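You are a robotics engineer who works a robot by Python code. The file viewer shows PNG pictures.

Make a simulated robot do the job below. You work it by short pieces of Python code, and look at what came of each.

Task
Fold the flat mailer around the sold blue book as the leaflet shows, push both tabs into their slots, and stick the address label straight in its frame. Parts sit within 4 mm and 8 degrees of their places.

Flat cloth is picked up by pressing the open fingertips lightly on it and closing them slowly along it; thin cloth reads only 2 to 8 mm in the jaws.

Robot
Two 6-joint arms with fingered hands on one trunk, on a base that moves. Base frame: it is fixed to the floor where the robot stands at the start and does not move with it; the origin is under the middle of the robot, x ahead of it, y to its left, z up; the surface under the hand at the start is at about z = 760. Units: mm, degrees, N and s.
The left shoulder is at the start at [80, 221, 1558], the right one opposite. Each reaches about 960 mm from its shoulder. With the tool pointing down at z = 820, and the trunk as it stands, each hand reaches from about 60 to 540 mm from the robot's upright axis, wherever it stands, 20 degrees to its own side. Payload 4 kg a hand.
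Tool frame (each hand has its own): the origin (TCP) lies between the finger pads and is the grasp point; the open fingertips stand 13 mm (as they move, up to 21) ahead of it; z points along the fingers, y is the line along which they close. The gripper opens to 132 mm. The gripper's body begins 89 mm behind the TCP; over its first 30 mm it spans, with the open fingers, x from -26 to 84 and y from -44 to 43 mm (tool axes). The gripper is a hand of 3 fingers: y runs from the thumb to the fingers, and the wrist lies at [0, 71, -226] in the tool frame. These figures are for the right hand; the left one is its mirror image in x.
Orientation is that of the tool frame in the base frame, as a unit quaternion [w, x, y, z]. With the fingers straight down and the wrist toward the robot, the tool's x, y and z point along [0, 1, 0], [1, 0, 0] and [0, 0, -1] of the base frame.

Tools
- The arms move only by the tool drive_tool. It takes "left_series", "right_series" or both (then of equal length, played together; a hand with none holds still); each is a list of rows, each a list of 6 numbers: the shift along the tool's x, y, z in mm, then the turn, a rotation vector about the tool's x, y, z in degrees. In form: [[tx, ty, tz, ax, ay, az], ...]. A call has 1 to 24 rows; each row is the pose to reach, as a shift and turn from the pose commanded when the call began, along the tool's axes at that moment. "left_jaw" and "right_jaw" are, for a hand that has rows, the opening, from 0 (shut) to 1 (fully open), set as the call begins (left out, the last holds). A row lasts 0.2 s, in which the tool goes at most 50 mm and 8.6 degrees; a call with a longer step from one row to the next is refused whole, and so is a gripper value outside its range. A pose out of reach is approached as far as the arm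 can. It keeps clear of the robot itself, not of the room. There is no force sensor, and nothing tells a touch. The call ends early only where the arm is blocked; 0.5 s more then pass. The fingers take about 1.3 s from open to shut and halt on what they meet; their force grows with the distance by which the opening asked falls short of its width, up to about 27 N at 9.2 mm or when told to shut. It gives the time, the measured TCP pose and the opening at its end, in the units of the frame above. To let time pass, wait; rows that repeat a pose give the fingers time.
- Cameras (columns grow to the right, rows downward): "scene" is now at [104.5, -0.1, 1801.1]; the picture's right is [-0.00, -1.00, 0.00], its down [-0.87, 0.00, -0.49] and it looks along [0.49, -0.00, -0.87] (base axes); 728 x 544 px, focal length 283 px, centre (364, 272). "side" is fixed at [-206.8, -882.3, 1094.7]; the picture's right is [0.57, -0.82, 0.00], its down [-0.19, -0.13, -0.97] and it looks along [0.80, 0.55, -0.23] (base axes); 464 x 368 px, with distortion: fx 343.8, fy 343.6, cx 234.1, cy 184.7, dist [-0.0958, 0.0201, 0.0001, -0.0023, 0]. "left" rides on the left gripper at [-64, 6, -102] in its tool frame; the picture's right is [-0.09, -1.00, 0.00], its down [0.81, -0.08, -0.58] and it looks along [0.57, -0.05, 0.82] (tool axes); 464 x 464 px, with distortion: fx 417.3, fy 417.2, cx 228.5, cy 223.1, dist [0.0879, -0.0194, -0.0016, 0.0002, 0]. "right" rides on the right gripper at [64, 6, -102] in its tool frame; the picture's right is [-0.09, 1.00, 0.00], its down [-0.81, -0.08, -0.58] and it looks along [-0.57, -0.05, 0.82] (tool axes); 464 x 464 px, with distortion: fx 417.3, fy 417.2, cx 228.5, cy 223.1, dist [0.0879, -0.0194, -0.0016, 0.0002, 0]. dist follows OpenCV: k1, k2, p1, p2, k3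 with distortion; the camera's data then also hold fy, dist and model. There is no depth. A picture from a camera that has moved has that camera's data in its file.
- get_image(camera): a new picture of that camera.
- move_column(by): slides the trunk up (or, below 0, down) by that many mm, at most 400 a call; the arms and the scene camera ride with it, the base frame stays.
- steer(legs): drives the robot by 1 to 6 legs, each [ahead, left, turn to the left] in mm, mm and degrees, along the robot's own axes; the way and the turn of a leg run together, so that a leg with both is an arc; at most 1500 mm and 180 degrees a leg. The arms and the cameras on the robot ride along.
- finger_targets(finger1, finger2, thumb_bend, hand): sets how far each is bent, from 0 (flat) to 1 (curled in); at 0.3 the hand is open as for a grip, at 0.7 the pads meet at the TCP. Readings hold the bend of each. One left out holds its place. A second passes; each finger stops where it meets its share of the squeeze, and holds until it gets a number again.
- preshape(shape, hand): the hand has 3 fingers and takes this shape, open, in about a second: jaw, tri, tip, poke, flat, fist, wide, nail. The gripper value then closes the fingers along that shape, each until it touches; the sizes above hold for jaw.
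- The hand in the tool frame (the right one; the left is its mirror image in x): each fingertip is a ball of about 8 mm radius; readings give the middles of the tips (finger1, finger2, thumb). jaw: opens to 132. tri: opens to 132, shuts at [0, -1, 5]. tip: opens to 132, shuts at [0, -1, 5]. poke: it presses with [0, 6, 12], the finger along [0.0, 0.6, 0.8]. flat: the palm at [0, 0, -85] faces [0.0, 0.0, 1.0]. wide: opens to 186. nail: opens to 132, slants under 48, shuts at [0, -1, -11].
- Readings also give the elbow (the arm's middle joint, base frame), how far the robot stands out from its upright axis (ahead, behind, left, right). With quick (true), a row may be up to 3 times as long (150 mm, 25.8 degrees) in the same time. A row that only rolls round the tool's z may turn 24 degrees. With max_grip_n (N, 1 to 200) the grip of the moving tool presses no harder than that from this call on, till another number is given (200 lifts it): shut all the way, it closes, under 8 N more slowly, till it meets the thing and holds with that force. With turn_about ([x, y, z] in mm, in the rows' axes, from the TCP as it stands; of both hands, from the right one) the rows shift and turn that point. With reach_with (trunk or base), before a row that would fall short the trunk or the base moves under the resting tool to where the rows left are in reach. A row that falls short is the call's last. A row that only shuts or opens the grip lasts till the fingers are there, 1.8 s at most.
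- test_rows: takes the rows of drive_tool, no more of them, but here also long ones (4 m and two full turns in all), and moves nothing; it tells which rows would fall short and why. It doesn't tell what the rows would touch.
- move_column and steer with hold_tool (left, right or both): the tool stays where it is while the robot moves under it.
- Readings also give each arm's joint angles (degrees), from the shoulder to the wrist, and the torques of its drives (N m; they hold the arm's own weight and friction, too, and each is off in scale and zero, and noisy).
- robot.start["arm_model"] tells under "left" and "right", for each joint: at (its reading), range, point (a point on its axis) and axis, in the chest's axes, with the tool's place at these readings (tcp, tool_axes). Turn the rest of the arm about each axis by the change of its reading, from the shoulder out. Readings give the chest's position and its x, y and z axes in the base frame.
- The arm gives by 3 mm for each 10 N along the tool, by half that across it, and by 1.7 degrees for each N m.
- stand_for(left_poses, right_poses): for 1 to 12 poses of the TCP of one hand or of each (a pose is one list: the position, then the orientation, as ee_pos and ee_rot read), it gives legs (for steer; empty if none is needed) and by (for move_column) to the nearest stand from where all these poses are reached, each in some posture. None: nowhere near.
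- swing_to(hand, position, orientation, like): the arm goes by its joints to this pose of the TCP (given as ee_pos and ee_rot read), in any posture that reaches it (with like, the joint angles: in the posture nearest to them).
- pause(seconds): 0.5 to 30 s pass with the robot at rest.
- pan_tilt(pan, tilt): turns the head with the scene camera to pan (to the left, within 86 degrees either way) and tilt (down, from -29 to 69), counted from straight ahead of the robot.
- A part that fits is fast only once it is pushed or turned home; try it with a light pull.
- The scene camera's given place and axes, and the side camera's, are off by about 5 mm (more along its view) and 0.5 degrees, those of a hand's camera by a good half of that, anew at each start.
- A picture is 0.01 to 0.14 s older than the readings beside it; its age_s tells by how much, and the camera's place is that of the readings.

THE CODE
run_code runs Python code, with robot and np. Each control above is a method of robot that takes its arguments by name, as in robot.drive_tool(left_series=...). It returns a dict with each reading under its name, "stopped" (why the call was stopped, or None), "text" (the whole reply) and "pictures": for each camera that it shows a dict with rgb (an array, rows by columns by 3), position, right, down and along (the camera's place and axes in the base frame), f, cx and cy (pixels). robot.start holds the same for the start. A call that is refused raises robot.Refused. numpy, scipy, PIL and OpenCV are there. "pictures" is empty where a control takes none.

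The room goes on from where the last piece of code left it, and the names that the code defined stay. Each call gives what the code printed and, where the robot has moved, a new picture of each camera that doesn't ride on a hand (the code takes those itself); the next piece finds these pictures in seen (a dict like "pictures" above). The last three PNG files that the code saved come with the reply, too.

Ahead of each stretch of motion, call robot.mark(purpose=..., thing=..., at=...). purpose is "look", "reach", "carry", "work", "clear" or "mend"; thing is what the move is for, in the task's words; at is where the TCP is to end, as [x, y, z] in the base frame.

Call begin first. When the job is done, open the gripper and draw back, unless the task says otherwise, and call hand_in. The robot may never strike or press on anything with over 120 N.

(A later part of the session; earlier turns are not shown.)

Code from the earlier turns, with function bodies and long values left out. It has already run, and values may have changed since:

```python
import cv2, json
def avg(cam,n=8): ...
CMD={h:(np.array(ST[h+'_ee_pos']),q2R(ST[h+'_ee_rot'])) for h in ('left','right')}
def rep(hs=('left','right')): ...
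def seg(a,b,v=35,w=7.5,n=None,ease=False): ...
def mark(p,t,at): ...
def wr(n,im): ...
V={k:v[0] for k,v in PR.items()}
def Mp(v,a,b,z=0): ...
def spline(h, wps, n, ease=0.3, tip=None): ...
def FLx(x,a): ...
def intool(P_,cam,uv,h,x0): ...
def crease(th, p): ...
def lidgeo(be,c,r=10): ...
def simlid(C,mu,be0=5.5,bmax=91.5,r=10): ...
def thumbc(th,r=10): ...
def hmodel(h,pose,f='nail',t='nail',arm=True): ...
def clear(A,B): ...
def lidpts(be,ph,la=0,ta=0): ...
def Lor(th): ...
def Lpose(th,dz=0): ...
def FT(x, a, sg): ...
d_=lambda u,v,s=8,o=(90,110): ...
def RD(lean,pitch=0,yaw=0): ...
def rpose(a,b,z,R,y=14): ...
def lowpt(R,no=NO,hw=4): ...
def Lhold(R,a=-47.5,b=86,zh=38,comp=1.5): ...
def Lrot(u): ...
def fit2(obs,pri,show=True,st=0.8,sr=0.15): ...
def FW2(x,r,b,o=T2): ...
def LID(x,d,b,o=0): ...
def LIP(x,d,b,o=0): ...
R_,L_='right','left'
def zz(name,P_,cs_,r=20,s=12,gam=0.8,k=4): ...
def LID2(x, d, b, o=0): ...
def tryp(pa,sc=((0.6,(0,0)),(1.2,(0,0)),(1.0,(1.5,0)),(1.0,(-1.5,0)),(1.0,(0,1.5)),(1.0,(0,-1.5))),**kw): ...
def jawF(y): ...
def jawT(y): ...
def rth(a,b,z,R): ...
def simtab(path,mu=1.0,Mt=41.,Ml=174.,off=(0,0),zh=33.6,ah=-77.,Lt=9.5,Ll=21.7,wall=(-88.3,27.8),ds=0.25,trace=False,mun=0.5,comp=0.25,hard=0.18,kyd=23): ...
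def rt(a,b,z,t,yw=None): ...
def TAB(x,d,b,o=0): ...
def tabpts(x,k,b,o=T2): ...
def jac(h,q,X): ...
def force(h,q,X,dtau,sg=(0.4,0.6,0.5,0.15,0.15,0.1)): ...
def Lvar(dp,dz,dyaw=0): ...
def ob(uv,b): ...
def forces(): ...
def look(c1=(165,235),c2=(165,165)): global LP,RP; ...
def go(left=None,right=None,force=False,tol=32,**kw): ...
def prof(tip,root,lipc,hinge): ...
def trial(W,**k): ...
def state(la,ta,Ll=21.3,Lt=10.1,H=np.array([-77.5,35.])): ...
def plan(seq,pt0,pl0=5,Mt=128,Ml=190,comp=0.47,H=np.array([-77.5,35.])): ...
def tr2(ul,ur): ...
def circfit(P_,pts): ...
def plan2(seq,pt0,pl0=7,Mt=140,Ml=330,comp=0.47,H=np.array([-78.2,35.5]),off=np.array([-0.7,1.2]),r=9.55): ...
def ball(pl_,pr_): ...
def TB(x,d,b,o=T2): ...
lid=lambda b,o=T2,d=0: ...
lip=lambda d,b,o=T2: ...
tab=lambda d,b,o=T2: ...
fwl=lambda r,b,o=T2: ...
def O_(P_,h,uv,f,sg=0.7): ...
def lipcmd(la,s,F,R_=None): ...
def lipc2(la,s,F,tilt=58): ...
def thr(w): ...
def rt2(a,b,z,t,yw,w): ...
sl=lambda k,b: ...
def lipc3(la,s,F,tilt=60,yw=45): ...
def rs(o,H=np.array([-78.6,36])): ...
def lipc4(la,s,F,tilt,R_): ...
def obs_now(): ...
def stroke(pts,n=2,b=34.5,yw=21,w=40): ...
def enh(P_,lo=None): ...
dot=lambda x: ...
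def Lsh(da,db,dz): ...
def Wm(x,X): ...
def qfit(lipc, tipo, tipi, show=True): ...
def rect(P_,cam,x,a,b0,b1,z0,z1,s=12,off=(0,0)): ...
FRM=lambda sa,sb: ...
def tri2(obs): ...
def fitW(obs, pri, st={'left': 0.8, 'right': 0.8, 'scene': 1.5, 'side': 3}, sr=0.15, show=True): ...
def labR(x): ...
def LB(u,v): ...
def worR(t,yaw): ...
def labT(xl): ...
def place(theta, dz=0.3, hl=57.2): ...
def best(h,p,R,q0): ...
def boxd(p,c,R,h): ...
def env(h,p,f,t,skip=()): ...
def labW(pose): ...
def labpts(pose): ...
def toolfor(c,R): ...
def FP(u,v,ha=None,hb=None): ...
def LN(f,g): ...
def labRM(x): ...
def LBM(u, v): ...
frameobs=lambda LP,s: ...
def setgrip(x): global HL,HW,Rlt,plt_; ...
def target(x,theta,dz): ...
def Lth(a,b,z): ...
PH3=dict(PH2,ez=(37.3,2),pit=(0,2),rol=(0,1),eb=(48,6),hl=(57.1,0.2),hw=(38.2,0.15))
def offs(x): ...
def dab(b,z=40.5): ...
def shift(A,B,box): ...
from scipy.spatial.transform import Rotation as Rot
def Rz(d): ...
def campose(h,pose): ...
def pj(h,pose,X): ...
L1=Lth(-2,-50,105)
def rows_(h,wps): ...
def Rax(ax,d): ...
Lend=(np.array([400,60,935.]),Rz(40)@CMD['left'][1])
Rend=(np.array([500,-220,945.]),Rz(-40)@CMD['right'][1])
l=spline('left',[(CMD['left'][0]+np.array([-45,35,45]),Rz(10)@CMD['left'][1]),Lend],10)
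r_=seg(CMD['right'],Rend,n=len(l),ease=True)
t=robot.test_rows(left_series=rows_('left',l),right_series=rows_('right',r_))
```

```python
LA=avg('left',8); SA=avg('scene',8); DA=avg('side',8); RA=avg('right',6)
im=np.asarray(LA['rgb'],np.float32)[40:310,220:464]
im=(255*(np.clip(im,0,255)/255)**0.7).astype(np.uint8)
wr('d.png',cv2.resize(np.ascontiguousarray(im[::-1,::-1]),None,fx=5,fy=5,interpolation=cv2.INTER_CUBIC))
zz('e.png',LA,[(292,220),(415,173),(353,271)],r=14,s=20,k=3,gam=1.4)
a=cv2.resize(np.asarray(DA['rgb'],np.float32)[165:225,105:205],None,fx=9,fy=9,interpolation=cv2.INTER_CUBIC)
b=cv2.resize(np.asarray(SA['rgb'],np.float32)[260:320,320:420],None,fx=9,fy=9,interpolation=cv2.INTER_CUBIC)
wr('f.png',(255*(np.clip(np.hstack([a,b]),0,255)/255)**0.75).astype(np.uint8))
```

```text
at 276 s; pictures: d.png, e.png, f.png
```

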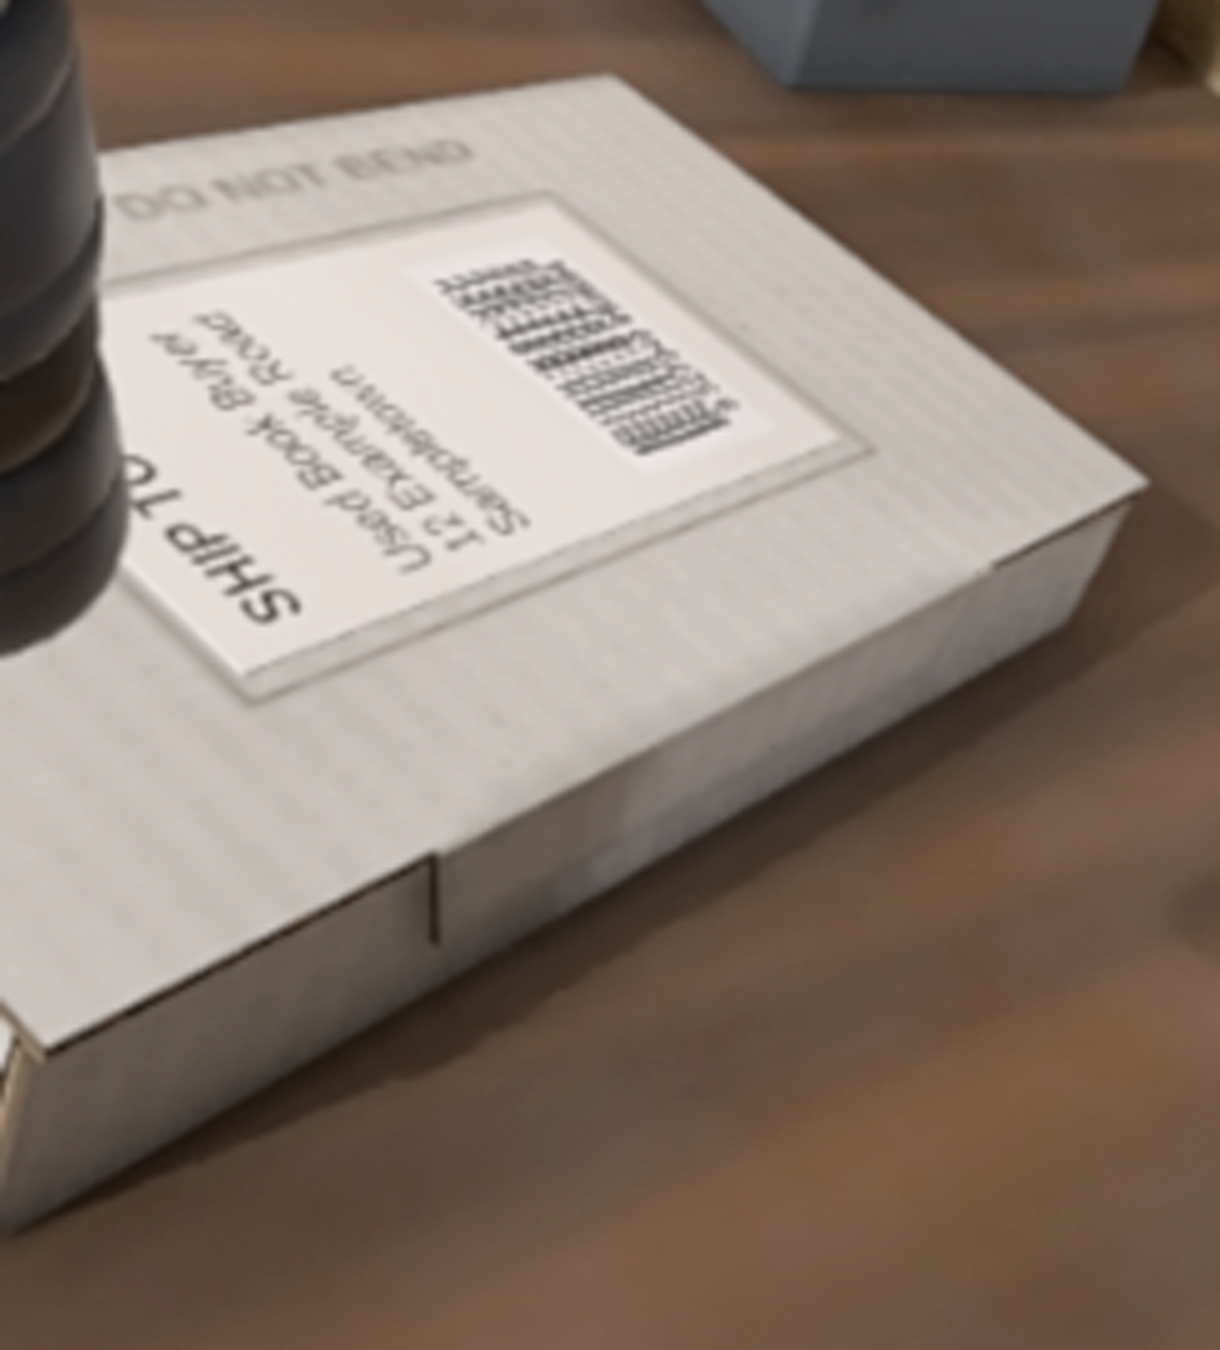

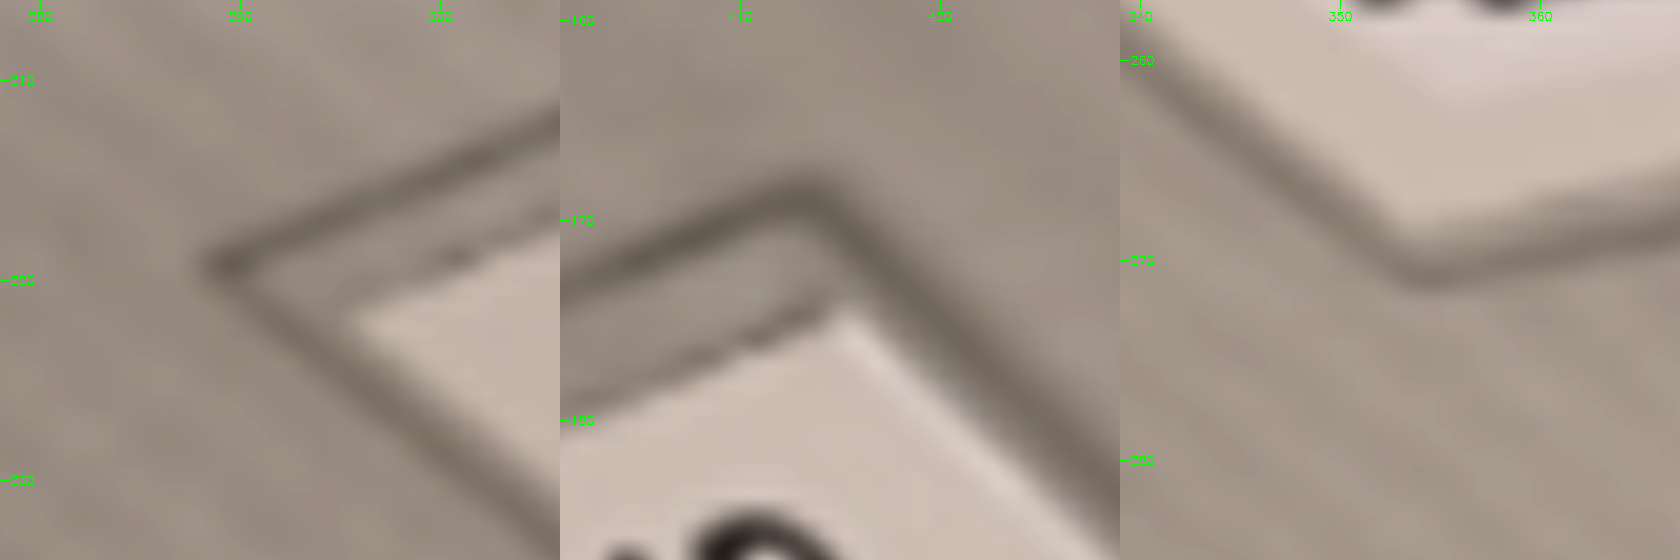

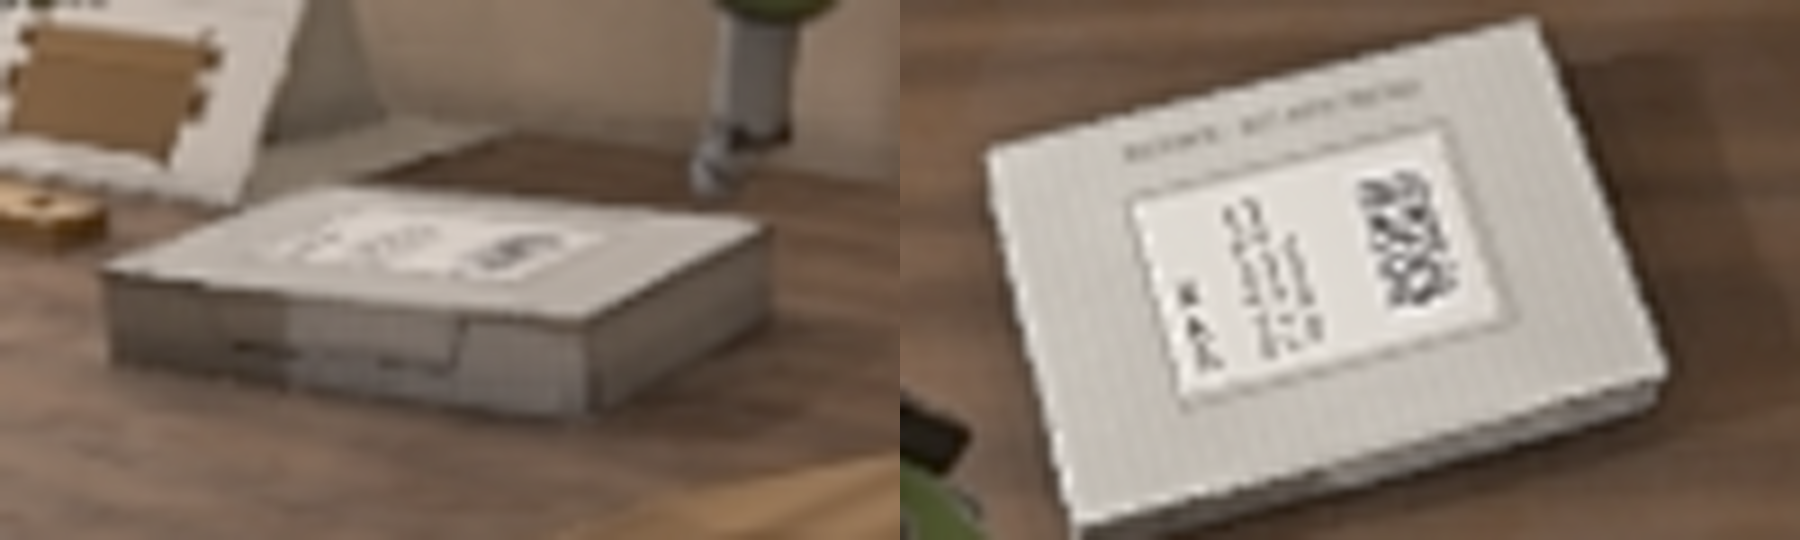

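```python
pri=dict(PH3); pri['ub']=(3.5,2); pri['eb']=(60,5); pri['ua']=(-2.1,2); pri['fy']=(0.1,1)
obs=[O_(LA,L_,(295.2,221.9),LBM(-1,1),0.4),O_(LA,L_,(289.2,219.4),FP(-1,-1),0.4),O_(LA,L_,(415.4,174.3),LBM(1,1),0.4),O_(LA,L_,(413.5,168.9),FP(-1,1),0.4),
     O_(LA,L_,(353.6,268.6),LBM(-1,-1),0.5),O_(LA,L_,(353.9,270.8),FP(1,-1),0.4)]
x=fitW(obs,pri); offs(x)
print(Mp(V,0,3,0))
s0=robot.start['pictures']['scene']['rgb']
wr('d.png',np.vstack([cv2.resize(np.asarray(s0)[170:400,60:728],None,fx=2.4,fy=2.4,interpolation=cv2.INTER_CUBIC),cv2.resize(np.clip(np.asarray(SA['rgb']),0,255).astype(np.uint8)[170:400,60:728],None,fx=2.4,fy=2.4,interpolation=cv2.INTER_CUBIC)]))
print(robot.start['pictures']['scene']['position'],SA['position'])
```

```text
ua=-1.7(1.1) ub=3.5(1.1) uz=36.7(0.4) fy=-0.3(0.3) fp=0.1(0.3) fa=42.8(0.2) fb=59.6(0.3) ea=-1.4(1.5) eb=61.4(1.4) ez=36.8(1.5) yaw=-0.2(0.3) rol=-0.1(0.5) pit=0.2(0.4) hl=57.1(0.2) hw=38.2(0.1) 
 res [0.2, 0.8, 0.1, 0.1, 0.2, 0.6] 
 cam [-0.1, -0.1, 0.7, 0.1, 0.0, -0.0]
label centre off frame: a 0.2 b 0.8 z 0.4  yaw 0.1
[590.5  -1.3 763. ]
[ 104.5   -0.1 1801.1] [ 186.8   -0.3 1611.8]
at 276 s; pictures: d.png
```

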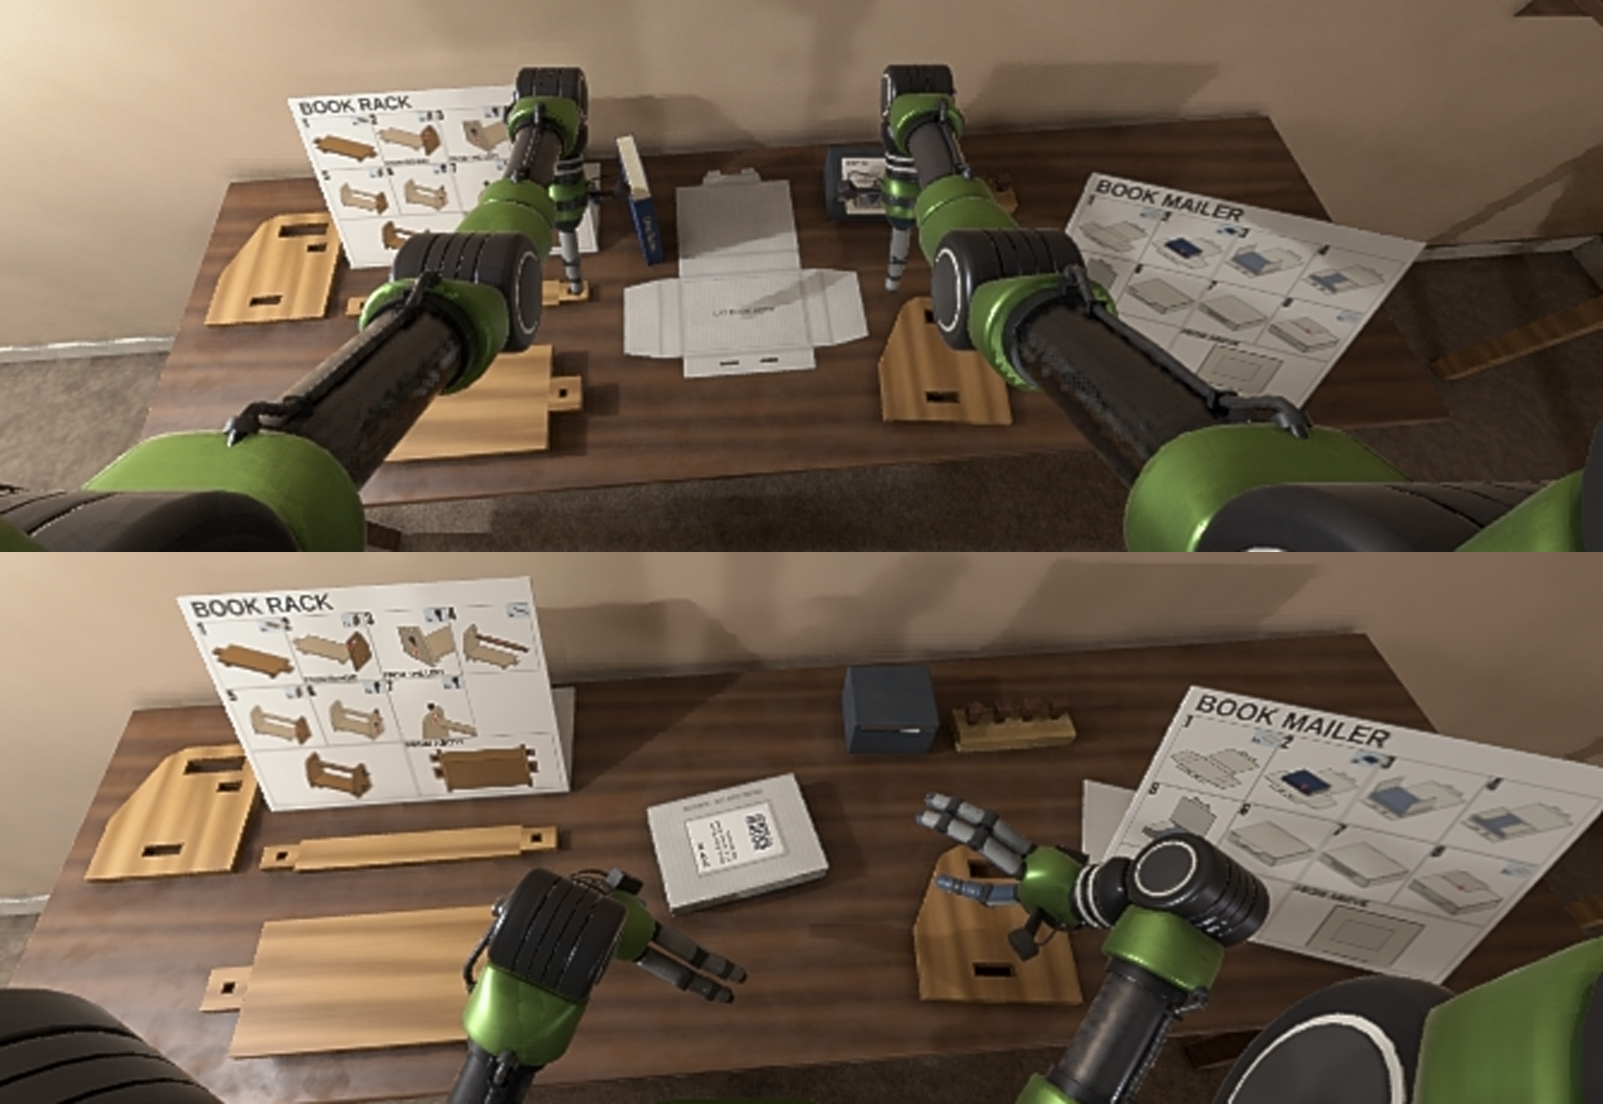

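Request:
hand_in()

```text
Handed in.
```

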